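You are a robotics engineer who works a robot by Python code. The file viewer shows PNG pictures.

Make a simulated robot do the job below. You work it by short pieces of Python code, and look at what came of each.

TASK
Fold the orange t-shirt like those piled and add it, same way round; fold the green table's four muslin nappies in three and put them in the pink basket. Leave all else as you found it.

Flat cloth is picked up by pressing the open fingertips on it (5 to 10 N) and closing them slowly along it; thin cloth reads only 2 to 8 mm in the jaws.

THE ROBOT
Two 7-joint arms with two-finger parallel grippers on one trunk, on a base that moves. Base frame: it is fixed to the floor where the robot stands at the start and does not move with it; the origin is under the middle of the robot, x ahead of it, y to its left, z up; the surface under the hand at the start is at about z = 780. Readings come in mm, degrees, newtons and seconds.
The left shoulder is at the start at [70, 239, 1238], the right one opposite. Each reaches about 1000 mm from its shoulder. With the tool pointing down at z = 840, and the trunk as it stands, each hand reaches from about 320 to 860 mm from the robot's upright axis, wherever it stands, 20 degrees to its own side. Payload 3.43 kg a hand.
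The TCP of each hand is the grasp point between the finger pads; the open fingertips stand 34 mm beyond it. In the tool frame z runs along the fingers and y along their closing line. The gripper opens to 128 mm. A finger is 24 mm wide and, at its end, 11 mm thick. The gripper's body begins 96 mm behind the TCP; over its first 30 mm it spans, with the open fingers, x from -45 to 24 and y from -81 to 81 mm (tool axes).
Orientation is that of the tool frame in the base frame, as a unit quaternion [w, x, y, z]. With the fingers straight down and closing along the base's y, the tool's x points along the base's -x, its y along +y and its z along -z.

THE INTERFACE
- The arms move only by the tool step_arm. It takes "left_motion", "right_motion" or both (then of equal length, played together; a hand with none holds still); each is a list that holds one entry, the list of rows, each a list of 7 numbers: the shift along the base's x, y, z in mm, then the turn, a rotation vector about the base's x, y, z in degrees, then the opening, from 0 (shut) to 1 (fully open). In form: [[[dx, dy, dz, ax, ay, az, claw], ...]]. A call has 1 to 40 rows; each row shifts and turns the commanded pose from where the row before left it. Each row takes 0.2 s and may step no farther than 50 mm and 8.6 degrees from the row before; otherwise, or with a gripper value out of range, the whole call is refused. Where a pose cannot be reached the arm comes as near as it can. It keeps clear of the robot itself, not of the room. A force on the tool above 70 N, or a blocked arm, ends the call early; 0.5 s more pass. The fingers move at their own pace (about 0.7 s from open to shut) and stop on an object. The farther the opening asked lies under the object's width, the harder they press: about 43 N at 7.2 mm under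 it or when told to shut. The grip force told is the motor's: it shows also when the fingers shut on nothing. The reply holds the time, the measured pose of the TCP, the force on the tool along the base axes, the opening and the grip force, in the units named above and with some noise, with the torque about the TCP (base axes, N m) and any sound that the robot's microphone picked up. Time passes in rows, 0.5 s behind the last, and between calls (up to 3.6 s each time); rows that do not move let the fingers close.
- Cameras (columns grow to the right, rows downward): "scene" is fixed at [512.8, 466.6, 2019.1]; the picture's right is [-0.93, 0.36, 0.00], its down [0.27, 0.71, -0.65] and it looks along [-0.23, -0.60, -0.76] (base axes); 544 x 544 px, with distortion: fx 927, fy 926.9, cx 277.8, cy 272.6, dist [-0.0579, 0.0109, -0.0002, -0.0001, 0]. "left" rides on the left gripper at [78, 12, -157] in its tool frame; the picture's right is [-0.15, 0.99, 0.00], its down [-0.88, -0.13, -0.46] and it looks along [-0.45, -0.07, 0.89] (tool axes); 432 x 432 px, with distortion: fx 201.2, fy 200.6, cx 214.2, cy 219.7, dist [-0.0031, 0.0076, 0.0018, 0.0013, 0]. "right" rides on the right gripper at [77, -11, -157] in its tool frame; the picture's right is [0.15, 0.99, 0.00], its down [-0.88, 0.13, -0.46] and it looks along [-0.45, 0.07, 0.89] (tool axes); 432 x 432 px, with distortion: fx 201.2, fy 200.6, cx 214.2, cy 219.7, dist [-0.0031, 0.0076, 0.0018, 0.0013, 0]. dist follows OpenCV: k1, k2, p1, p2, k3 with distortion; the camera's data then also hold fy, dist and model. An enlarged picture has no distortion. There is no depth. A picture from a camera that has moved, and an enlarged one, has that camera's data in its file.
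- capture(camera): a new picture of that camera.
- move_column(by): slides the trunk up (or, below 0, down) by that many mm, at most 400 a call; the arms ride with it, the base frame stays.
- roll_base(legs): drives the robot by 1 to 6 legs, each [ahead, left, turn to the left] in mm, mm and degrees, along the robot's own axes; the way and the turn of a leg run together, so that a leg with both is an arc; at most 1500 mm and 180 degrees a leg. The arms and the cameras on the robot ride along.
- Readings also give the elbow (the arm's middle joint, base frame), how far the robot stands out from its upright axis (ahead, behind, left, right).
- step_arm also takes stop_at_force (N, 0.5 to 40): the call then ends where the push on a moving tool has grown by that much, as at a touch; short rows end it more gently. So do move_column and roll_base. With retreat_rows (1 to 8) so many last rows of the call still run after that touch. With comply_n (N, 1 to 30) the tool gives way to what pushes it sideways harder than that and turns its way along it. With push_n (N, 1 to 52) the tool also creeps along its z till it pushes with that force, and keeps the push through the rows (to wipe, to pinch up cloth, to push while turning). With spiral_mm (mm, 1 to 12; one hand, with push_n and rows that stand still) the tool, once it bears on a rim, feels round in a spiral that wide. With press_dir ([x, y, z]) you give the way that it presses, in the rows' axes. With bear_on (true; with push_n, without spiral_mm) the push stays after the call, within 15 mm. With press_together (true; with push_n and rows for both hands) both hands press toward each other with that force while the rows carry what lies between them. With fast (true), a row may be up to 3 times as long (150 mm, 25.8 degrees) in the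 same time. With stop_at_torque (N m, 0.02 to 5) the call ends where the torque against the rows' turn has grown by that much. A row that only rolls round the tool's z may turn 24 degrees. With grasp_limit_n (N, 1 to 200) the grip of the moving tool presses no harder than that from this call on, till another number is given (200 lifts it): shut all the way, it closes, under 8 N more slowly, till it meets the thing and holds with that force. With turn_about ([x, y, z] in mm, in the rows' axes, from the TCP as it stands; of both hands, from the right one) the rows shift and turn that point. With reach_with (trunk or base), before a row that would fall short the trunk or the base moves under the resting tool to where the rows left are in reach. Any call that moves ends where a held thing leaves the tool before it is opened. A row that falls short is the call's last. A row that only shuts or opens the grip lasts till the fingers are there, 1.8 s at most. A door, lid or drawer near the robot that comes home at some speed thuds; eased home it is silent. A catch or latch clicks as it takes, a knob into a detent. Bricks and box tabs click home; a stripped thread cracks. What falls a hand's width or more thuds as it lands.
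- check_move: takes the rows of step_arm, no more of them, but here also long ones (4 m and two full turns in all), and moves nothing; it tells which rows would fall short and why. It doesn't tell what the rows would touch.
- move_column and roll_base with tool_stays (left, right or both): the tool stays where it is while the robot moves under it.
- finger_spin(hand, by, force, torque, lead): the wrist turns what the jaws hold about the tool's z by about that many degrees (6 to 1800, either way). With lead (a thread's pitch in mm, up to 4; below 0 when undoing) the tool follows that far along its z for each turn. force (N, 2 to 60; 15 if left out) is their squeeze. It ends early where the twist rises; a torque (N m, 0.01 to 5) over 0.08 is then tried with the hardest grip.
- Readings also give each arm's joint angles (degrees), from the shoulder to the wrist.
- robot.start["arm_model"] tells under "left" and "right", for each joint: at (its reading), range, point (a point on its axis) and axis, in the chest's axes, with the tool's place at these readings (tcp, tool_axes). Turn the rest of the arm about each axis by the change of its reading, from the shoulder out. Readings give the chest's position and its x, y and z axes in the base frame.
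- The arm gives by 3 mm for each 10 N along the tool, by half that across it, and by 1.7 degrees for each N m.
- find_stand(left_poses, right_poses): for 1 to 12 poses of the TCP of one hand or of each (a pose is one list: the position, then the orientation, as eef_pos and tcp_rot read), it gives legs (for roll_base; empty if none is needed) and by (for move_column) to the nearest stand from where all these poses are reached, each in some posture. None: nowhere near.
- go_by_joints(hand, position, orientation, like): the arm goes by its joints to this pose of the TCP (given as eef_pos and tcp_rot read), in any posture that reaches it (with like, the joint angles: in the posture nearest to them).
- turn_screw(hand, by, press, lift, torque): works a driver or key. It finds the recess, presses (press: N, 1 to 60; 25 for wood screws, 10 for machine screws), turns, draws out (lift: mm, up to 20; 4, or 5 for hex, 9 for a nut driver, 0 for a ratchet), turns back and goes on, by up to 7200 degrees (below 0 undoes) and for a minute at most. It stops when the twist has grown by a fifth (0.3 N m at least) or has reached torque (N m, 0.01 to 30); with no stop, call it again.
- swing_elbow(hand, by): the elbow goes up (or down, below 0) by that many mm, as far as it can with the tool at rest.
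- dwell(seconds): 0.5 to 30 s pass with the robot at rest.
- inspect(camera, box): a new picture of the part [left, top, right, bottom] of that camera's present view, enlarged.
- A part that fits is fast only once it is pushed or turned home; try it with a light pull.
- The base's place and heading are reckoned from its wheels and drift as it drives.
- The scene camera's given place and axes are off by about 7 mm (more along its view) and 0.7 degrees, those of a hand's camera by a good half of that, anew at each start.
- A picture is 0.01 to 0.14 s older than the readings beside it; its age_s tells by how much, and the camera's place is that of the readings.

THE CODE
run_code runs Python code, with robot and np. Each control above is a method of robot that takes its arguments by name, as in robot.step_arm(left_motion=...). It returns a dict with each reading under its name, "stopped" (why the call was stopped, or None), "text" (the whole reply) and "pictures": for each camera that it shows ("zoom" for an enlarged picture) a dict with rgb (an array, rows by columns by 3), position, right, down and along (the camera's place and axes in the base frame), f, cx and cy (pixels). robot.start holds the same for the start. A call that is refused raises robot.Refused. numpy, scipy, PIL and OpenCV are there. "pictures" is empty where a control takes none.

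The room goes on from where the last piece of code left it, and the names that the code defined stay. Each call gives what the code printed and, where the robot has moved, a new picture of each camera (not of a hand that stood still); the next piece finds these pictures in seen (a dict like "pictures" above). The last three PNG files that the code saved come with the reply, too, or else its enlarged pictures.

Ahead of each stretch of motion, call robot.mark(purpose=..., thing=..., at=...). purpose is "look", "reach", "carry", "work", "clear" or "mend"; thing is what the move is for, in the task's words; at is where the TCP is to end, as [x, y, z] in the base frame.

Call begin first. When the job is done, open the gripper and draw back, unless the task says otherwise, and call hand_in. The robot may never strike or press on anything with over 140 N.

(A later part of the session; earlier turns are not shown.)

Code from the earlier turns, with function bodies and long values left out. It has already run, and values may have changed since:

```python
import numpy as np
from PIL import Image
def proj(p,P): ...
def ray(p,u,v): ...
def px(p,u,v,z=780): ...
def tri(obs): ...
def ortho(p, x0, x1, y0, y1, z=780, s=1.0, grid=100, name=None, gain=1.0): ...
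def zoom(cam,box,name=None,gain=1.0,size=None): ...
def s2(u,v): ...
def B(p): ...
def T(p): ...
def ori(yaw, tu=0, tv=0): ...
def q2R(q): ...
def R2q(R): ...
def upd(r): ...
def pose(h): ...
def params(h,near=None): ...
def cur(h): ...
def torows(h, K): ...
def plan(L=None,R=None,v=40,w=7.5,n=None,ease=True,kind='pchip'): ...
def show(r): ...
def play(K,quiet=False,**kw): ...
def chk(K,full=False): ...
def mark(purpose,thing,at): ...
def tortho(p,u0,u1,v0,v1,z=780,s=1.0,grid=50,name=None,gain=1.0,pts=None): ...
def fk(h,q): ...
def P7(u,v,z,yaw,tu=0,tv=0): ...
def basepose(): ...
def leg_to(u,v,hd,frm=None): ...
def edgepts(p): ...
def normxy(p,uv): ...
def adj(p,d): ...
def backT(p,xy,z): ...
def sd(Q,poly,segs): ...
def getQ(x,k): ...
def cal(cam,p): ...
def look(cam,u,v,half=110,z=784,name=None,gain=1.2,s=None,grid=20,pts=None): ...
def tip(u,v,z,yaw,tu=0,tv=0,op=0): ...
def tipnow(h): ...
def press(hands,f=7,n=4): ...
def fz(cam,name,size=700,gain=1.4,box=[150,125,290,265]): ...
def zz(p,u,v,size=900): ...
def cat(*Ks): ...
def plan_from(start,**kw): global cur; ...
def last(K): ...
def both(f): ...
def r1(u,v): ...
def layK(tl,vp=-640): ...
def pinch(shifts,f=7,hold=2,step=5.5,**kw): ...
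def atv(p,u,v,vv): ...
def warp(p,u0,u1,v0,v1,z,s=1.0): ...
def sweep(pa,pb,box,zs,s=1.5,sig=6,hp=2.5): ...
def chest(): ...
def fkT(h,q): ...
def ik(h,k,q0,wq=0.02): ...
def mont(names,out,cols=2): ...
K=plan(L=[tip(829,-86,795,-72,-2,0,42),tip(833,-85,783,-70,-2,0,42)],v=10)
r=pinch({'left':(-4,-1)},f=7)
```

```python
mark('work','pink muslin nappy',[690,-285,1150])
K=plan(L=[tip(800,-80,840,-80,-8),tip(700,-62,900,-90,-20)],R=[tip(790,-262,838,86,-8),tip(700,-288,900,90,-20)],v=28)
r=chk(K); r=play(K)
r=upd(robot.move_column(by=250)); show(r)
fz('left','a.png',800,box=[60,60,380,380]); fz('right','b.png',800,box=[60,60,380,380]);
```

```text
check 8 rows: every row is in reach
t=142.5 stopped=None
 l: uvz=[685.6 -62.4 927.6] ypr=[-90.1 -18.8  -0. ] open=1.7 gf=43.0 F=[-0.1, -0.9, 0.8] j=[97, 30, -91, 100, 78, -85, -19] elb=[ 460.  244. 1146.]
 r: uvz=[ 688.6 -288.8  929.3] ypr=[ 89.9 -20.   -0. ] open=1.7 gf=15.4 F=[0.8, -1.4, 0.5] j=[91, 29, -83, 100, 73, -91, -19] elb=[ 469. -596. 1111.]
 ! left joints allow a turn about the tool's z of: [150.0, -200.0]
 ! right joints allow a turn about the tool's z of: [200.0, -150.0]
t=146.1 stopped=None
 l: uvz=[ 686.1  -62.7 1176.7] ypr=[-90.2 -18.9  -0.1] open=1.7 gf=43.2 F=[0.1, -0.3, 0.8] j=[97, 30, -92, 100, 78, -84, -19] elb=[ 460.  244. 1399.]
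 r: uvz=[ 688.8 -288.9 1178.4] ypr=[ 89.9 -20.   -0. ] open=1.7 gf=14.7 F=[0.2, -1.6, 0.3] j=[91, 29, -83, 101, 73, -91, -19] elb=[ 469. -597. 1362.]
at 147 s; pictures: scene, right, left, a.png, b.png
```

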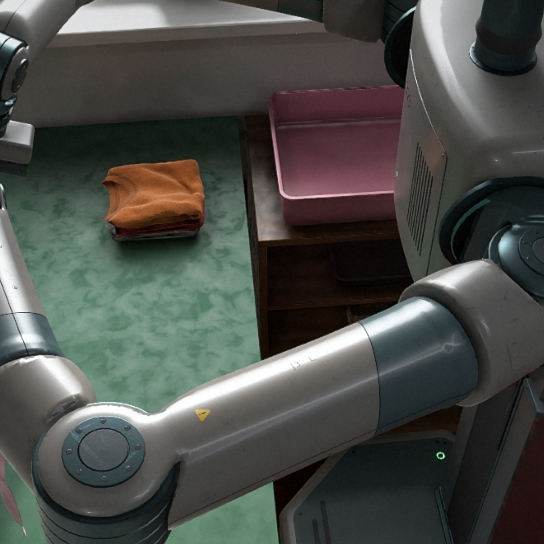

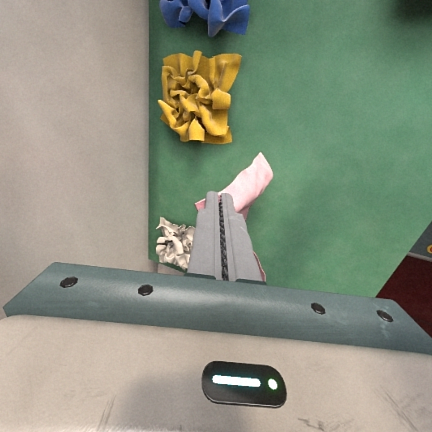

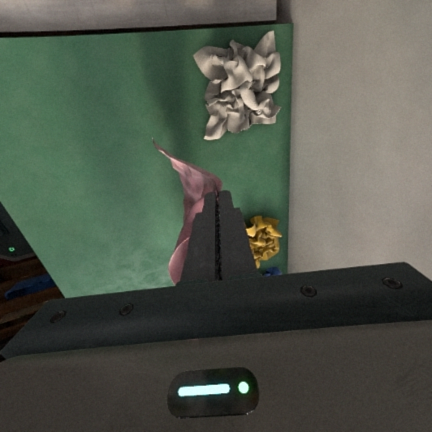

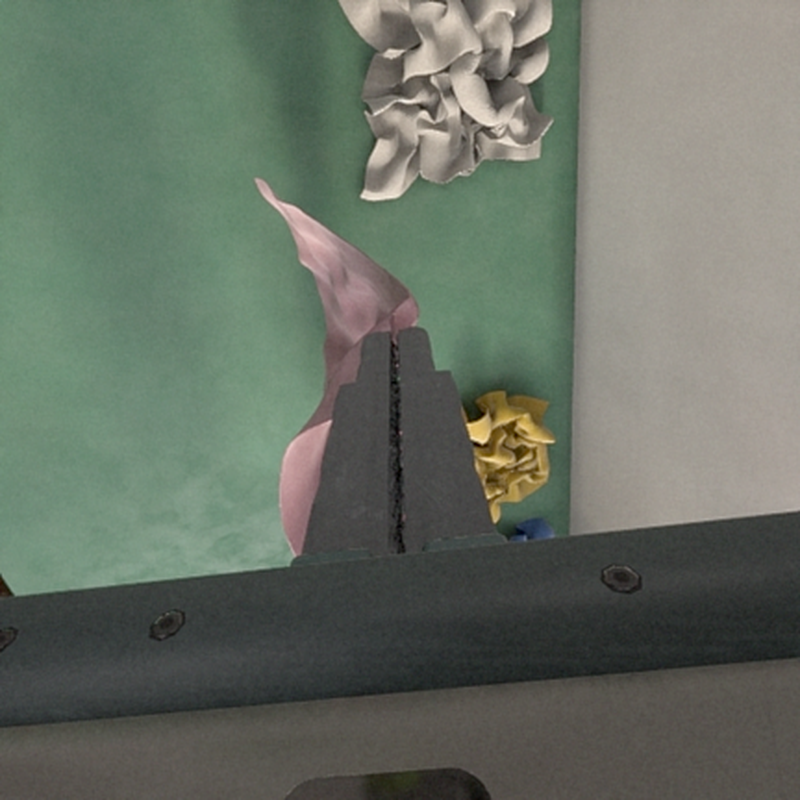

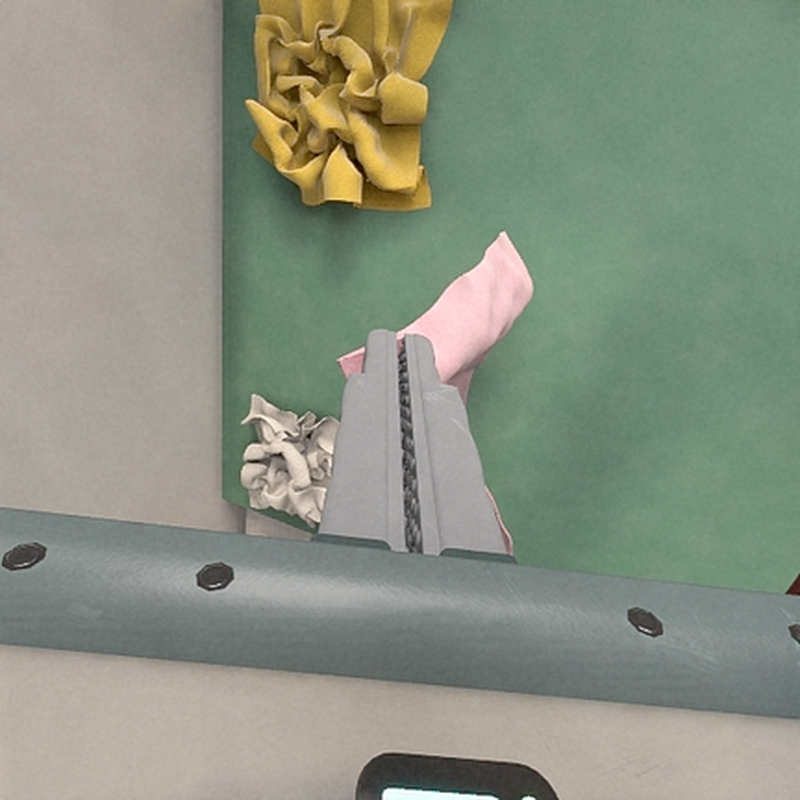

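```python
za=cal('scene',zoom('scene',[0,444,100,544],'a.png',1.3,900)); zb=cal('left',zoom('left',[130,120,290,280],'b.png',1.4,900)); zc=cal('right',zoom('right',[170,130,330,290],'c.png',1.0,900))
print(tipnow('left'),tipnow('right'))
```

```text
[ 697.13527342  -62.64439026 1144.52866237] [ 700.37970675 -288.91401111 1146.44403995]
at 149 s; pictures: a.png, b.png, c.png
```

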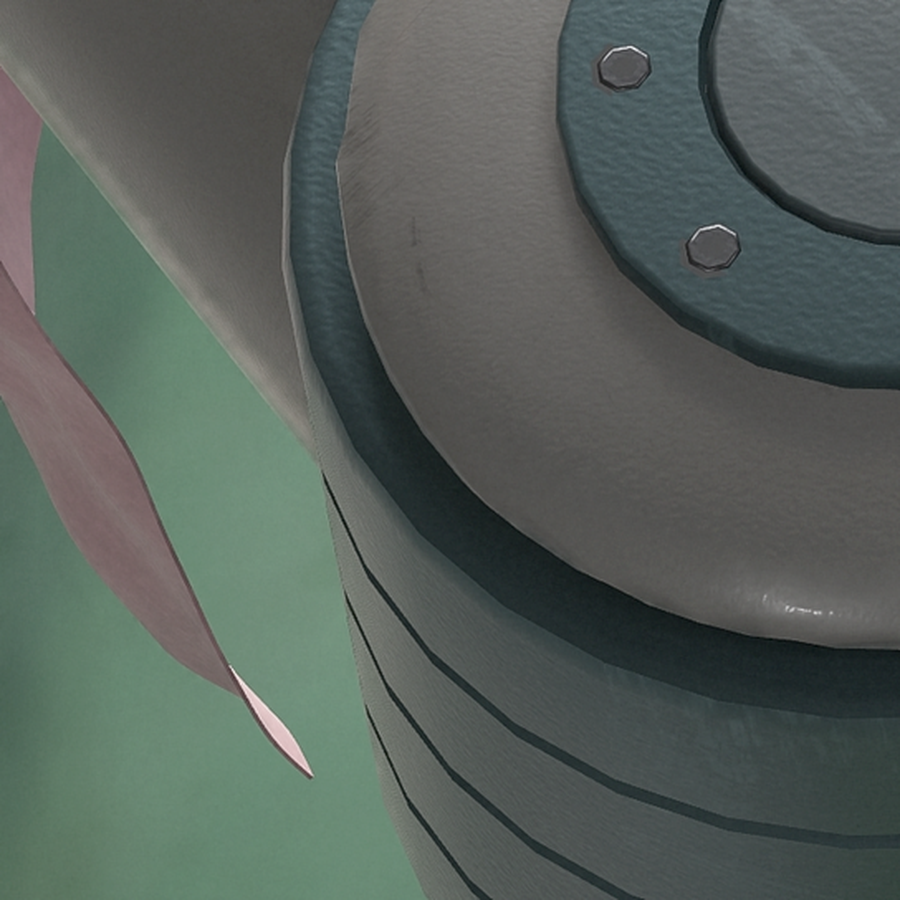

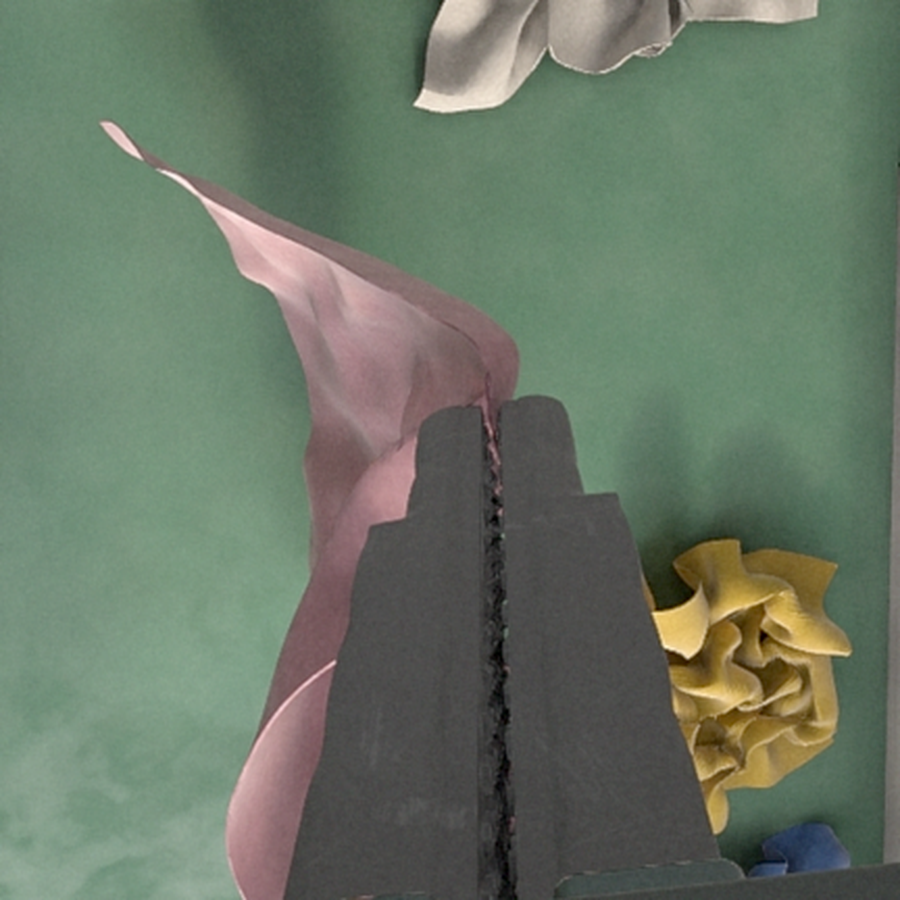

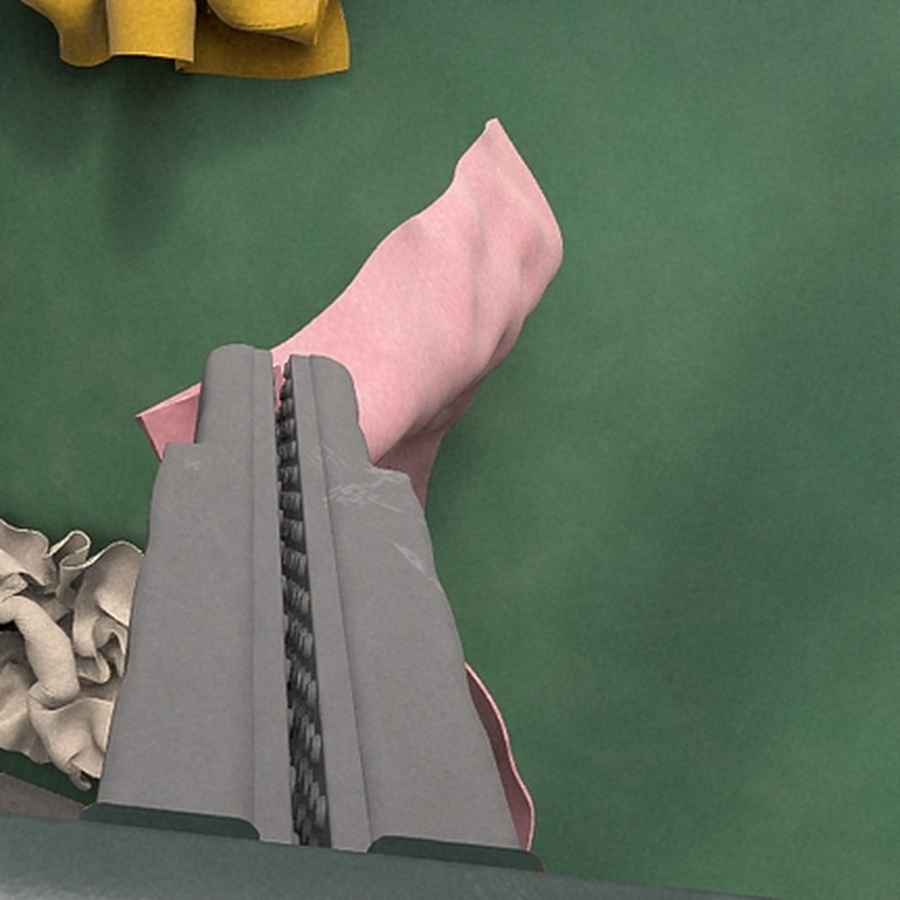

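```python
X,e=tri([zz(za,312,777),zz(zb,101,122)]); print(T(X).round(),e, np.linalg.norm(T(X)-tipnow('left')))
print(T(px(*zz(zc,497,118),z=T(X)[2])).round())
```

```text
[650. -12. 819.] [array([ 8.5, -4.6]), array([ 2.2, -1.8])] 332.64297518419636
[ 714. -307.  819.]
at 149 s; pictures: none, as the robot has not moved
```

```python
def spread(gaps,f=3):
    cL,cR=cur('left'),cur('right'); m=(cL[1]+cR[1])/2; K={'left':[],'right':[]}
    for g in gaps:
        a=cL.copy(); a[1]=m+g/2; K['left'].append(a); b=cR.copy(); b[1]=m-g/2; K['right'].append(b)
    r=play({h:np.array(K[h]) for h in K},stop_at_force=f); print('gap',cur('left')[1]-cur('right')[1]); return r
mark('work','pink muslin nappy',[689,-340,1178])
r=spread(list(np.arange(236,297,10))+list(np.arange(301,327,5)))
za=cal('scene',zoom('scene',[0,300,244,544],'a.png',1.3,800)); zb=cal('left',zoom('left',[110,100,310,300],'b.png',1.4,800)); zc=cal('right',zoom('right',[130,100,330,300],'c.png',1.0,800))
```

```text
t=152.1 stopped=stopped in row 12 (right hand): the force on the tool changed by as much as was asked; the commanded pose now lies on the row's line, as far along as the tool got
 l: uvz=[ 686.5  -20.8 1176.9] ypr=[-90.2 -18.8   0. ] open=1.7 gf=43.3 F=[0.3, -1.8, 0.4] j=[97, 35, -92, 102, 78, -84, -22] elb=[ 443.  277. 1395.]
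 r: uvz=[ 689.4 -331.6 1178.6] ypr=[ 89.9 -20.   -0.1] open=1.7 gf=15.7 F=[0.8, -0.4, 0.6] j=[90, 34, -82, 102, 73, -90, -22] elb=[ 451. -631. 1358.]
 ! left joints allow a turn about the tool's z of: [150.0, -210.0]
 ! right joints allow a turn about the tool's z of: [200.0, -150.0]
 ! stopped in row 12 (right hand): the force on the tool changed by as much as was asked; the commanded pose now lies on the row's line, as far along as the tool got
gap 310.8701240583705
at 153 s; pictures: scene, right, left, a.png, b.png, c.png
```

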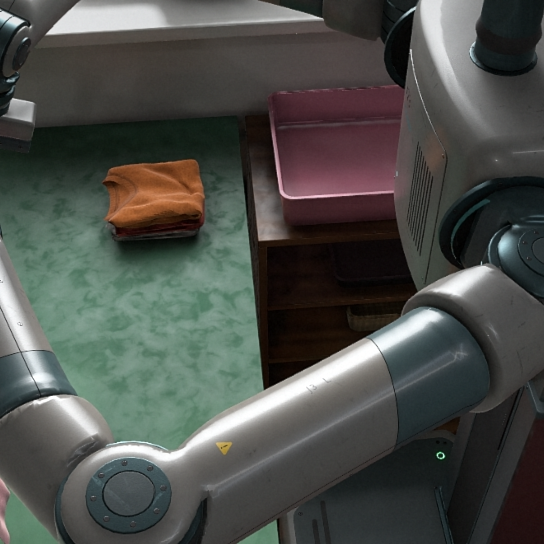

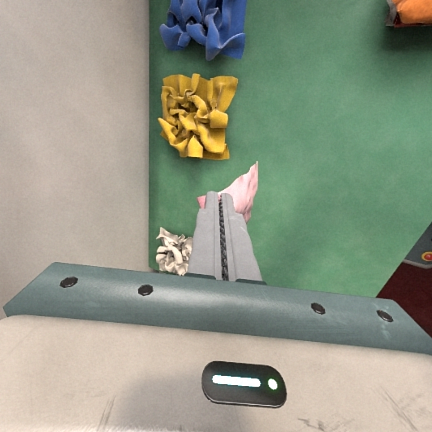

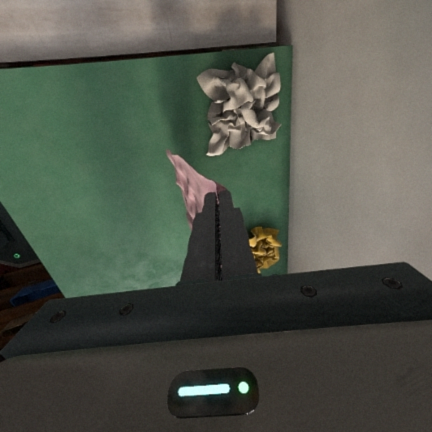

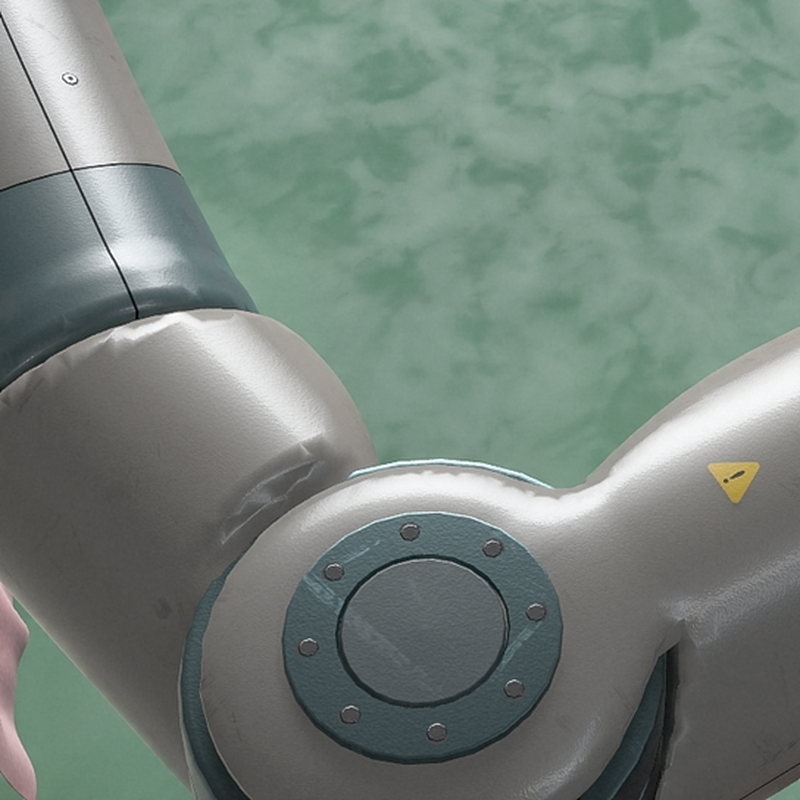

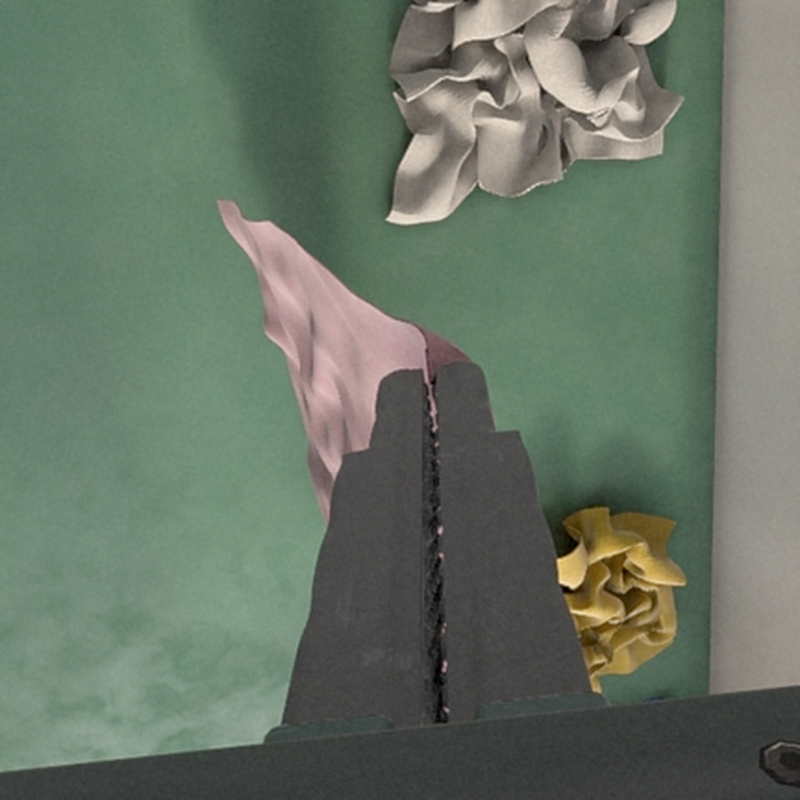

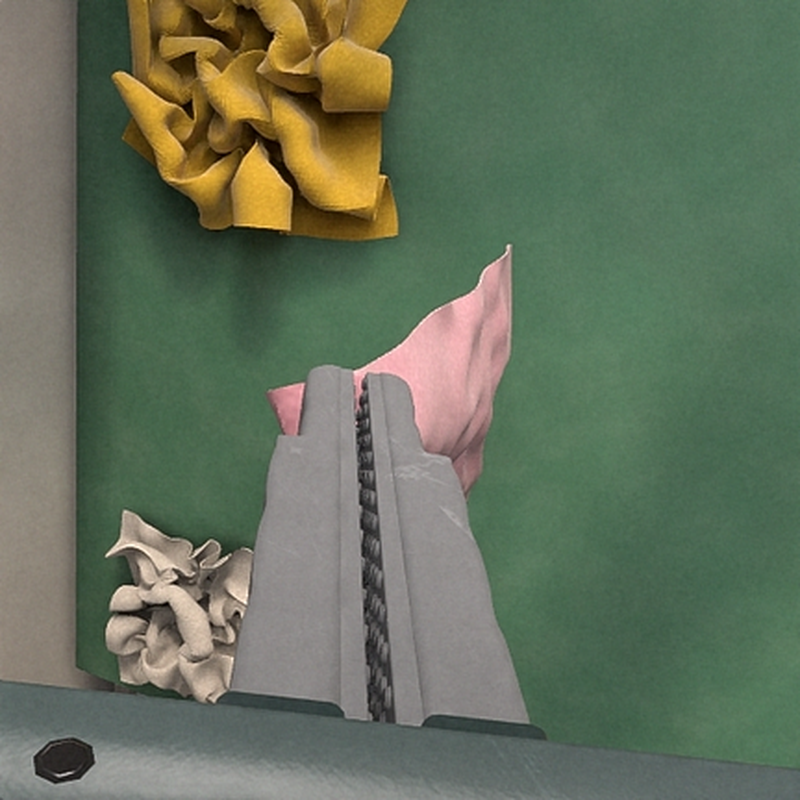

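```python
def pairK(path,vL,vR,yL=-90,yR=90,**kw):
    return plan(L=[tip(u,vL,z,yL,t,0,op) for u,z,t,op in path],R=[tip(u,vR,z,yR,t,0,op) for u,z,t,op in path],**kw)
vL,vR=-21.5,-331
mark('work','pink muslin nappy',[360,vR,830])
K=pairK([(752,1128,-20,0),(745,1104,-20,0),(690,1084,-22,0),(530,948,-26,0),(372,800,-28,0)],vL,vR,v=30)
r=chk(K)
```

```text
check 22 rows: every row is in reach
at 153 s; pictures: scene
```

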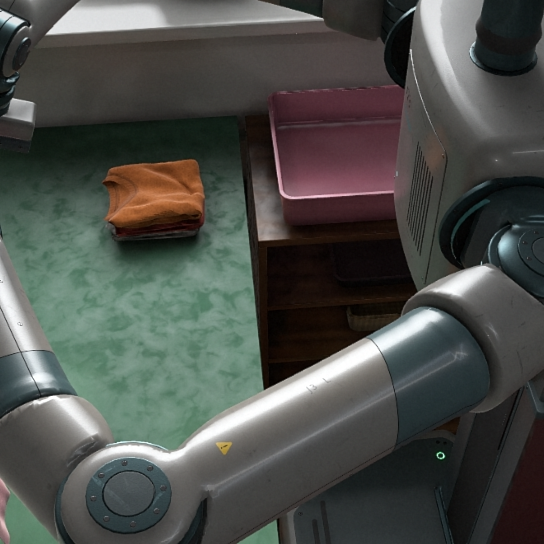

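```python
r=play(K); print(tipnow('left'),tipnow('right'))
look('scene',530,-180,220,z=782,name='c.png',grid=50,gain=1.1)
tortho(cal('left',robot.capture(camera='left')['pictures']['left']),310,780,-420,50,z=782,s=1.6,name='a.png',gain=1.3)
tortho(cal('right',robot.capture(camera='right')['pictures']['right']),310,780,-420,50,z=782,s=1.6,name='b.png');
```

```text
t=157.6 stopped=None
 l: uvz=[354.9 -21.6 830.9] ypr=[-90.1 -27.9   0.2] open=1.7 gf=43.0 F=[1.0, -1.4, 1.9] j=[52, 36, -119, 135, 5, -93, 23] elb=[ 350.  290. 1116.]
 r: uvz=[ 355.2 -330.4  831. ] ypr=[ 89.8 -28.2  -0. ] open=1.7 gf=15.5 F=[1.1, -1.4, 1.3] j=[45, 37, -111, 135, 4, -95, 18] elb=[ 326. -653. 1092.]
 ! left joints allow a turn about the tool's z of: [220.0, -260.0]
 ! right joints allow a turn about the tool's z of: [250.0, -220.0]
[370.8065866  -21.65070846 800.86580861] [ 371.33278151 -330.43309743  801.04531789]
at 158 s; pictures: scene, right, left, c.png, a.png, b.png
```

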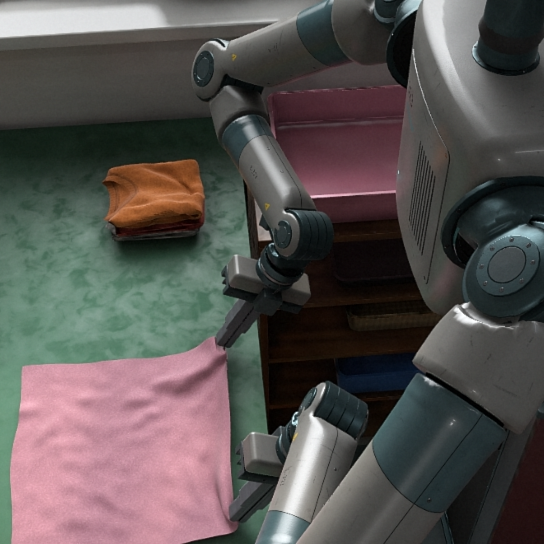

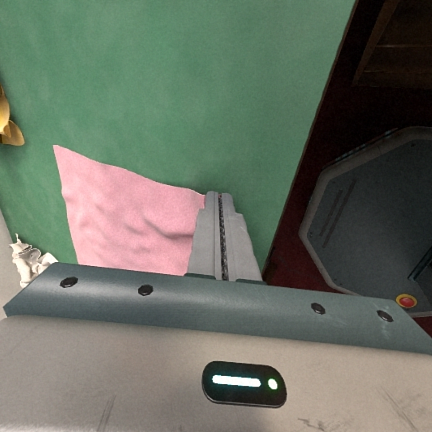

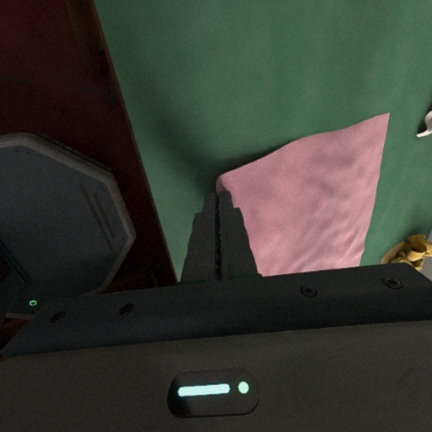

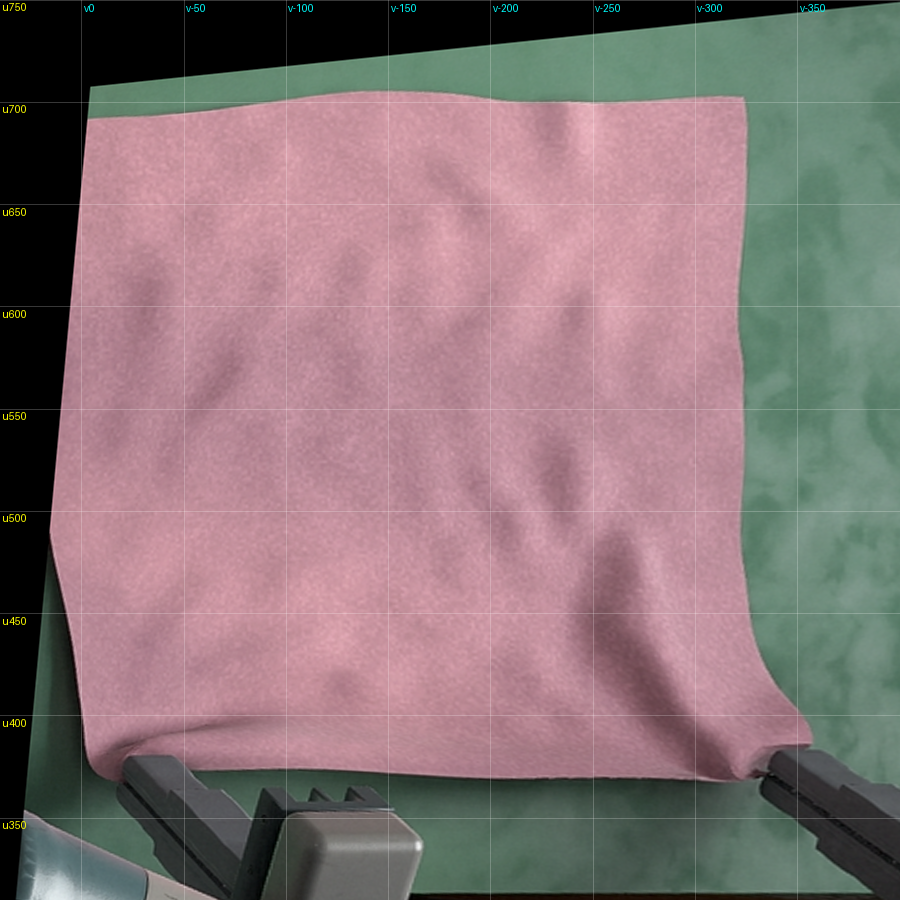

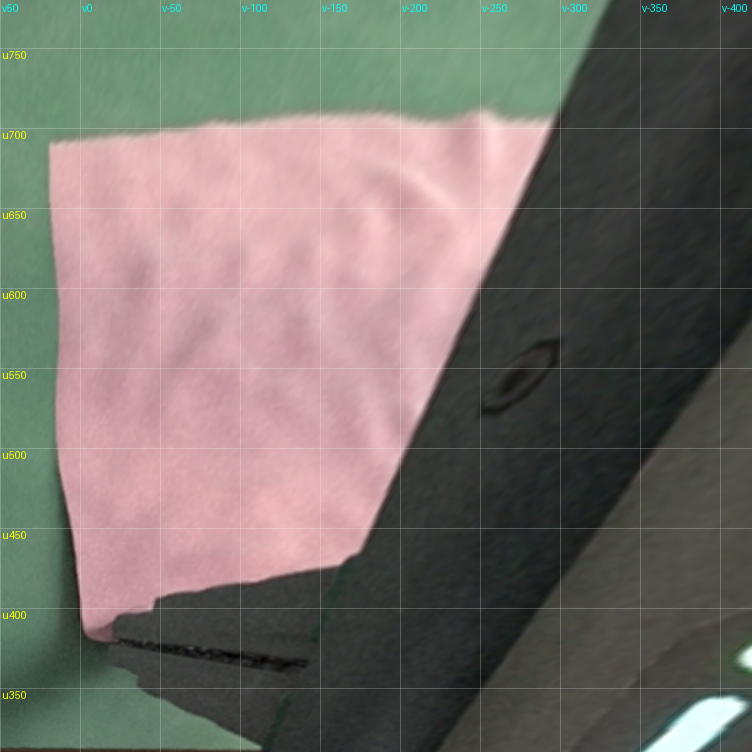

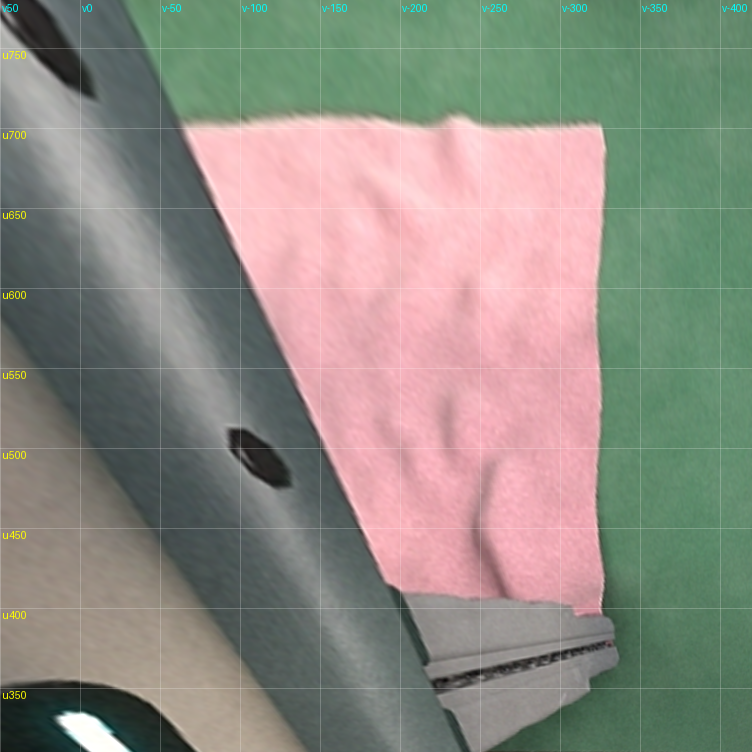

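```python
mark('work','pink muslin nappy',[578,-311,825])
path=[(395,852,-14,4),(467,876,6,10),(530,848,26,17),(557,798,38,20)]
K=plan(L=[tip(u,vL+dv-1,z,-90,t) for u,z,t,dv in path],R=[tip(u,vR+dv+1,z,90,t) for u,z,t,dv in path],v=26)
r=chk(K)
r=play(K); print(tipnow('left'),tipnow('right'))
def views(u0=400,u1=760,v0=-380,v1=70,z=784,s=1.7,name='m.png',scene=True,gl=1.35):
    out=[]
    for c,g in (('left',gl),('right',1.0))+((('scene',1.1),) if scene else ()):
        p=cal(c,robot.capture(camera=c)['pictures'][c])
        cc=proj(p,B([[a,b,z] for a in(u0,u1) for b in(v0,v1)])); H=p['rgb'].shape[0]
        if np.isnan(cc).any(): zp=p
        else:
            lo=np.clip(cc.min(0),0,H-2); hi=np.clip(cc.max(0),2,H)
            if c!='scene': hi[1]=min(hi[1],305)
            try: zp=cal(c,robot.inspect(camera=c,box=[int(lo[0]),int(lo[1]),int(hi[0]),int(hi[1])])['pictures']['zoom'])
            except Exception: zp=p
        tortho(zp,u0,u1,v0,v1,z=z,s=s,name=f'v_{c}.png',gain=g); out.append(f'v_{c}.png')
    return out
views();
```

```text
check 14 rows: every row is in reach
t=160.9 stopped=None
 l: uvz=[579.   -2.7 824.6] ypr=[-90.   37.8   0.2] open=1.7 gf=43.0 F=[-1.9, -0.3, -1.6] j=[66, 15, -100, 46, 104, -94, -59] elb=[ 457.  141. 1175.]
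 r: uvz=[ 578.4 -310.9  823.6] ypr=[90.1 38.3 -0. ] open=1.7 gf=14.7 F=[0.1, 3.8, -1.5] j=[62, 11, -91, 44, 96, -98, -57] elb=[ 455. -467. 1155.]
 ! left joints allow a turn about the tool's z of: [110.0, -240.0]
 ! right joints allow a turn about the tool's z of: [230.0, -110.0]
[558.11359578  -2.81370405 797.73711712] [ 557.3281668  -310.8823445   796.92973526]
at 161 s; pictures: scene, right, left, v_left.png, v_right.png, v_scene.png
```

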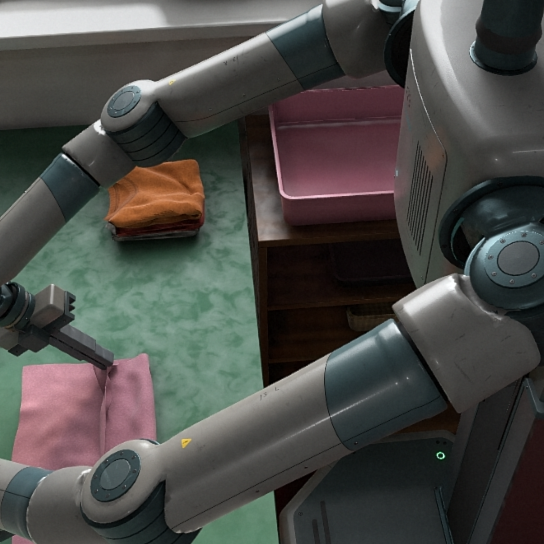

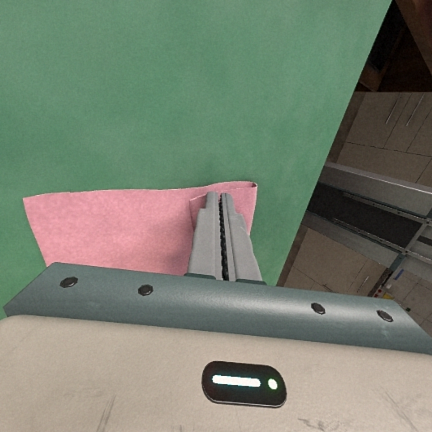

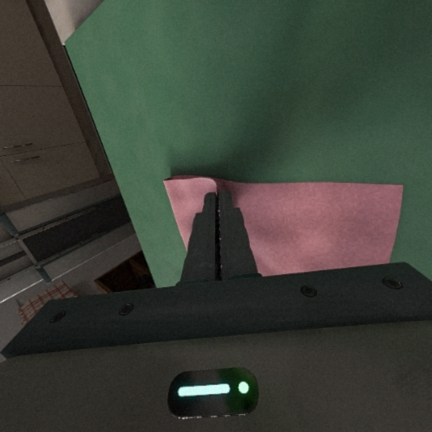

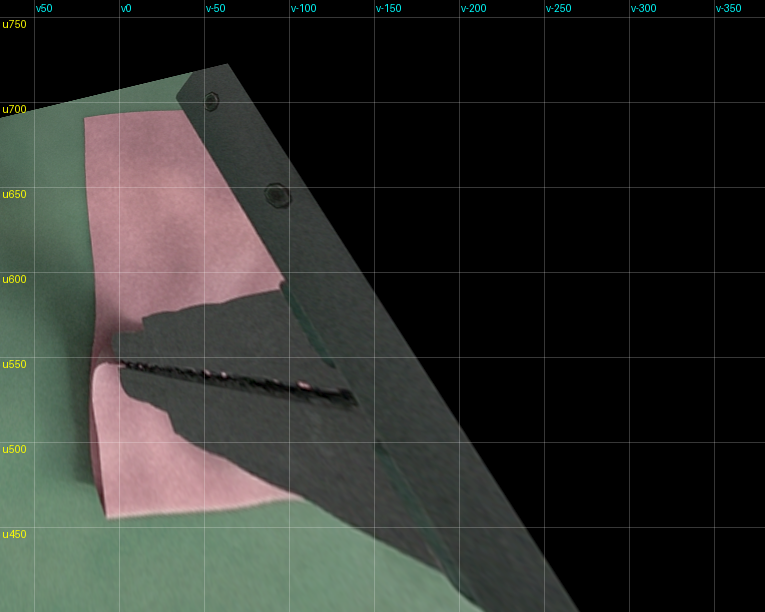

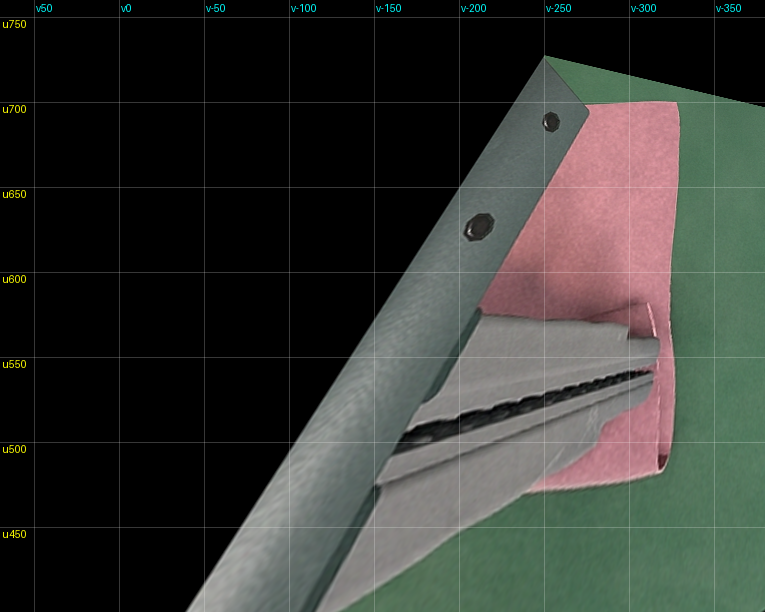

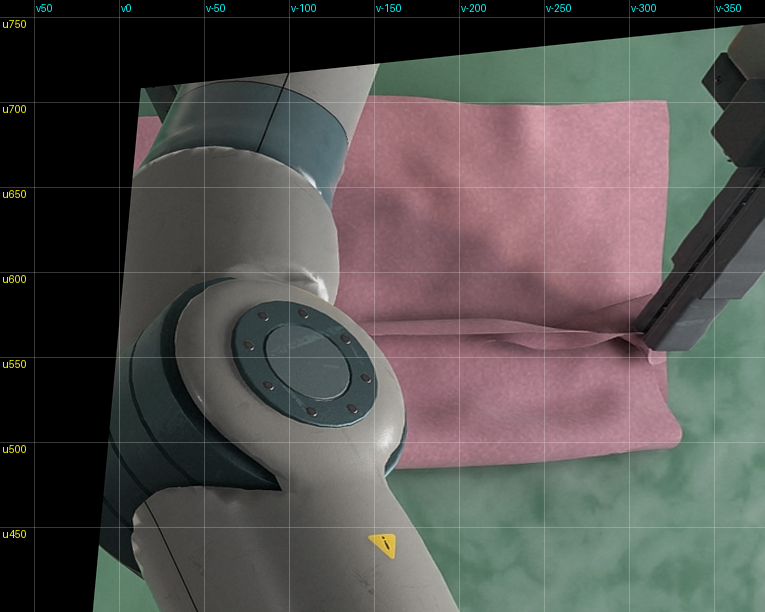

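```python
zoom('scene',[70,325,170,425],'a.png',1.1,900); zoom('right',[175,150,275,250],'b.png',1.0,900); zoom('left',[155,145,255,245],'c.png',1.4,700);
```

```text
at 161 s; pictures: a.png, b.png, c.png
```

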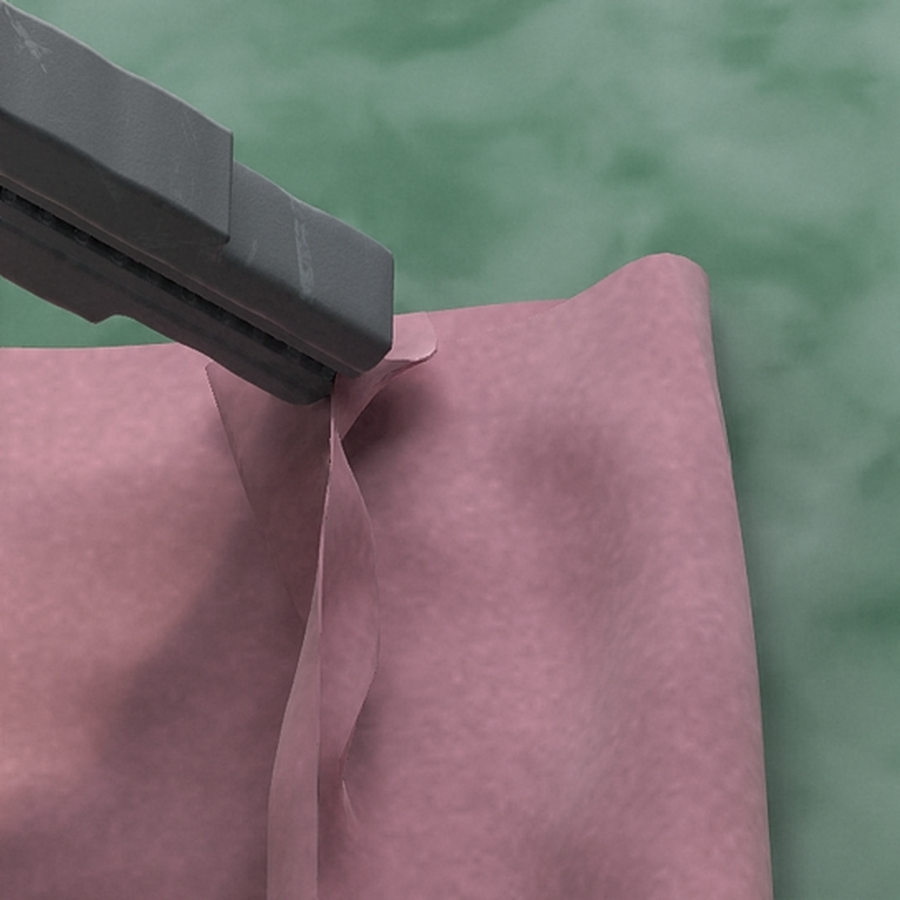

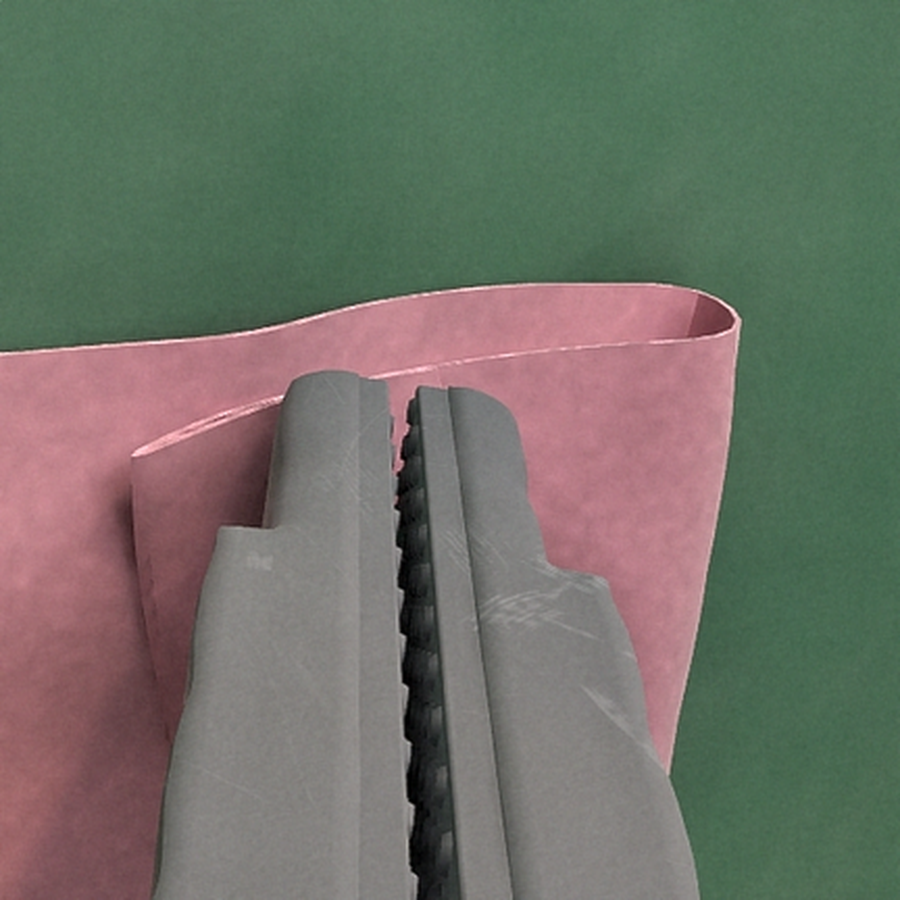

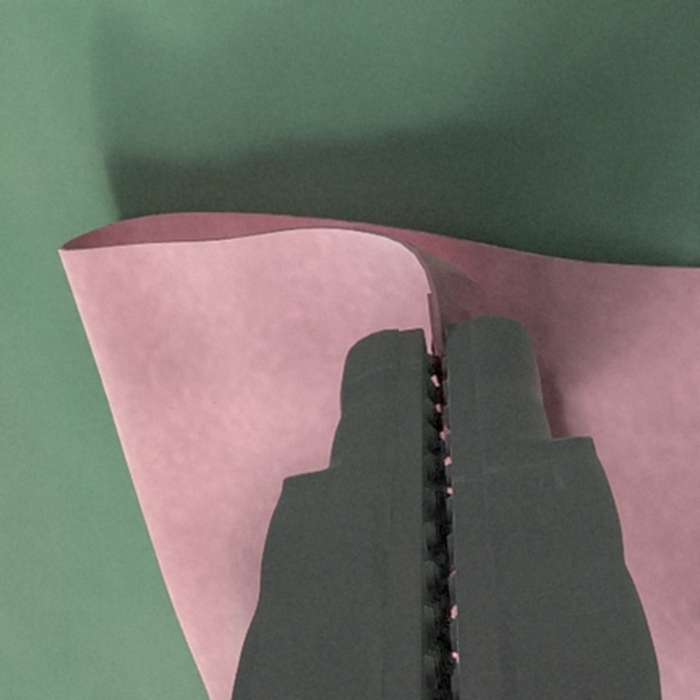

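```python
mark('clear','pink muslin nappy',[660,-311,880])
def rel(u,v,z,y,t,sg,op=16,dv=0):
    return [tip(u+sg*1,v,z+1,y,t,0,op),tip(u+sg*2,v,z+2,y,t,0,op),tip(u+sg*4,v,z+3,y,t,0,op),tip(u+sg*13,v,z+8,y,t-sg*2,0,op),tip(u+sg*28,v,z+17,y,t-sg*7,0,op)]
K0={'left':np.array(rel(558,-2.5,797,-90,38,1)),'right':np.array(rel(557,-311,797,90,38,1))}
K1=plan_from(last(K0),L=[tip(625,0,838,-90,16,0,30),tip(660,4,846,-90,0,0,44)],R=[tip(620,-311,838,90,16,0,30),tip(650,-311,846,90,0,0,44)],ease=False,w=6.5)
r=play(cat(K0,K1))
views(); zoom('scene',[70,325,170,425],'a.png',1.1,900);
```

```text
t=163.6 stopped=None
 l: uvz=[659.4   4.4 880. ] ypr=[-89.8  -0.1  -0.2] open=43.5 gf=0.1 F=[-0.5, 0.4, 0.8] j=[76, 29, -104, 81, 80, -68, -34] elb=[ 451.  239. 1253.]
 r: uvz=[ 649.5 -310.   880.8] ypr=[89.9 -0.   0.3] open=44.5 gf=0.1 F=[-0.1, 0.2, 0.1] j=[71, 25, -95, 82, 74, -75, -30] elb=[ 455. -573. 1217.]
 ! left joints allow a turn about the tool's z of: [130.0, -210.0]
 ! right joints allow a turn about the tool's z of: [210.0, -140.0]
at 164 s; pictures: scene, right, left, v_right.png, v_scene.png, a.png
```

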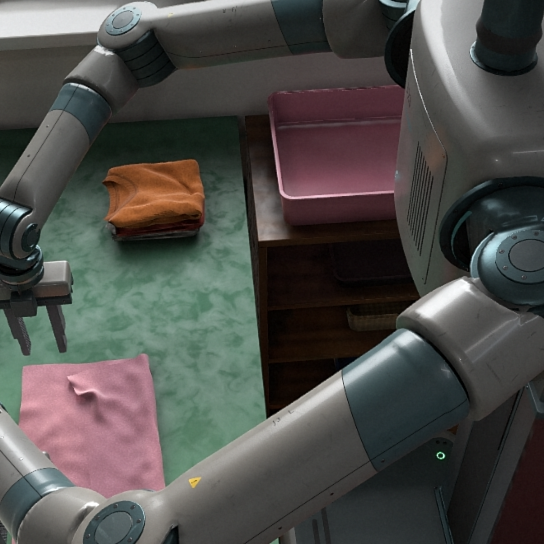

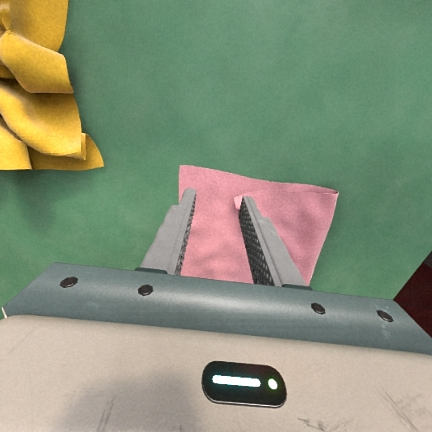

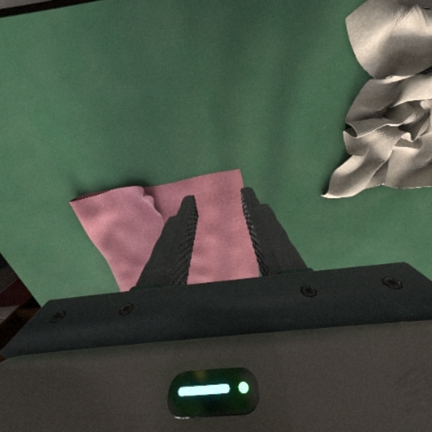

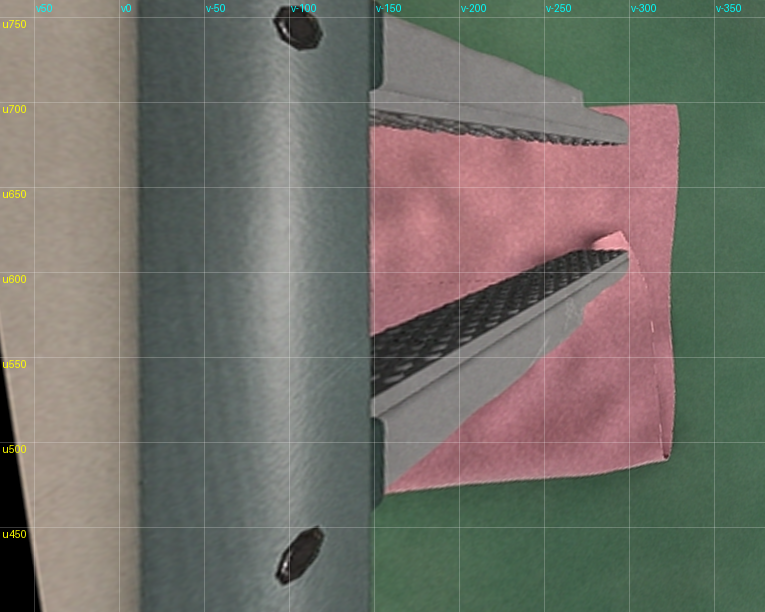

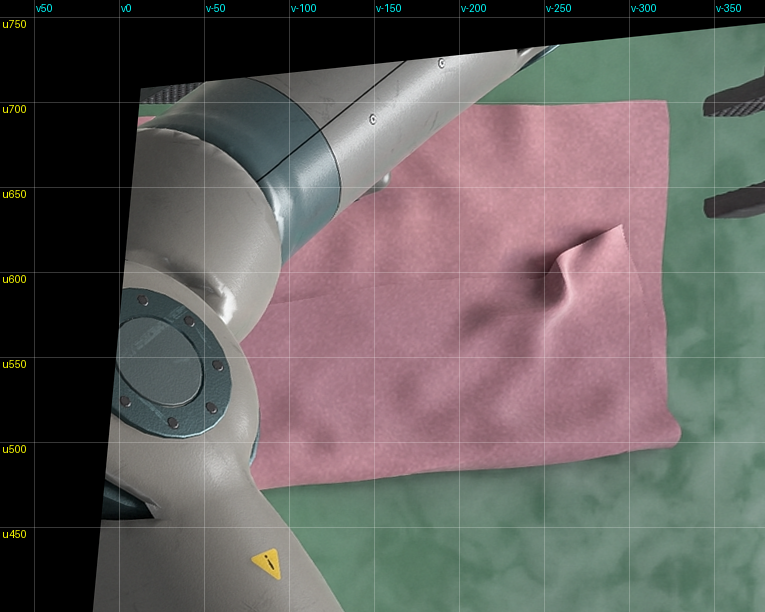

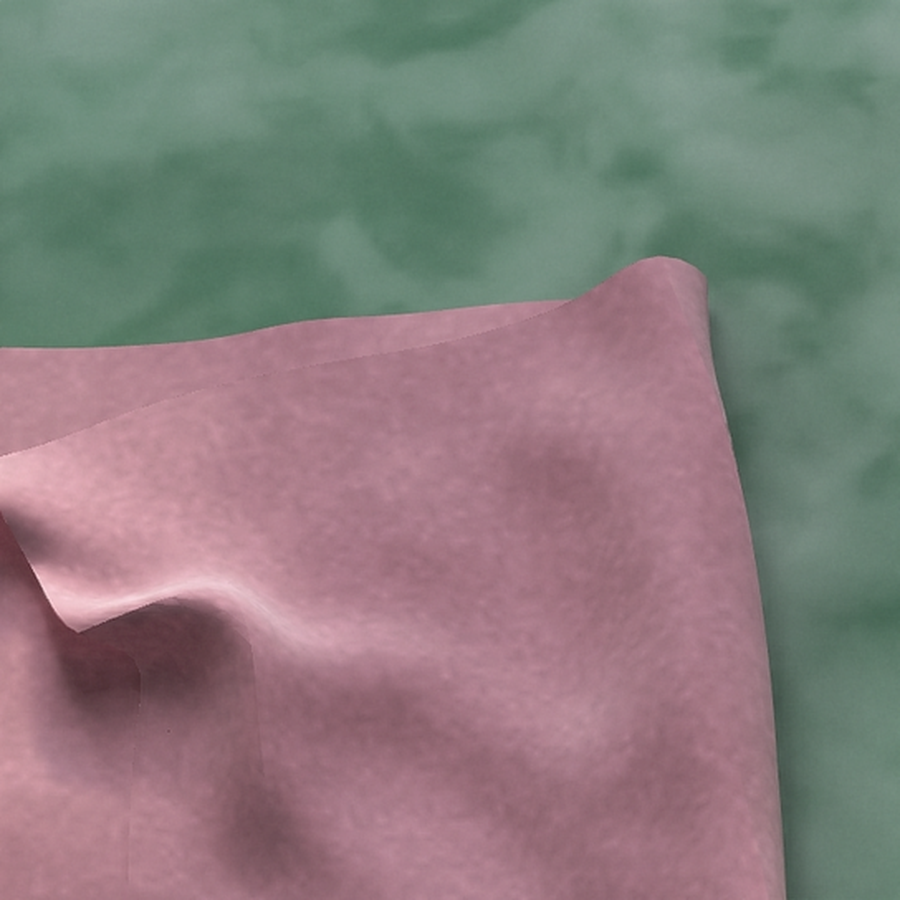

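```python
za=cal('scene',zoom('scene',[45,350,115,420],'a.png',1.1,900)); zb=cal('right',zoom('right',[205,175,275,245],'b.png',1.0,900))
look('left',570,-40,140,z=783,name='c.png',gain=1.4);
```

```text
at 164 s; pictures: a.png, b.png, c.png
```

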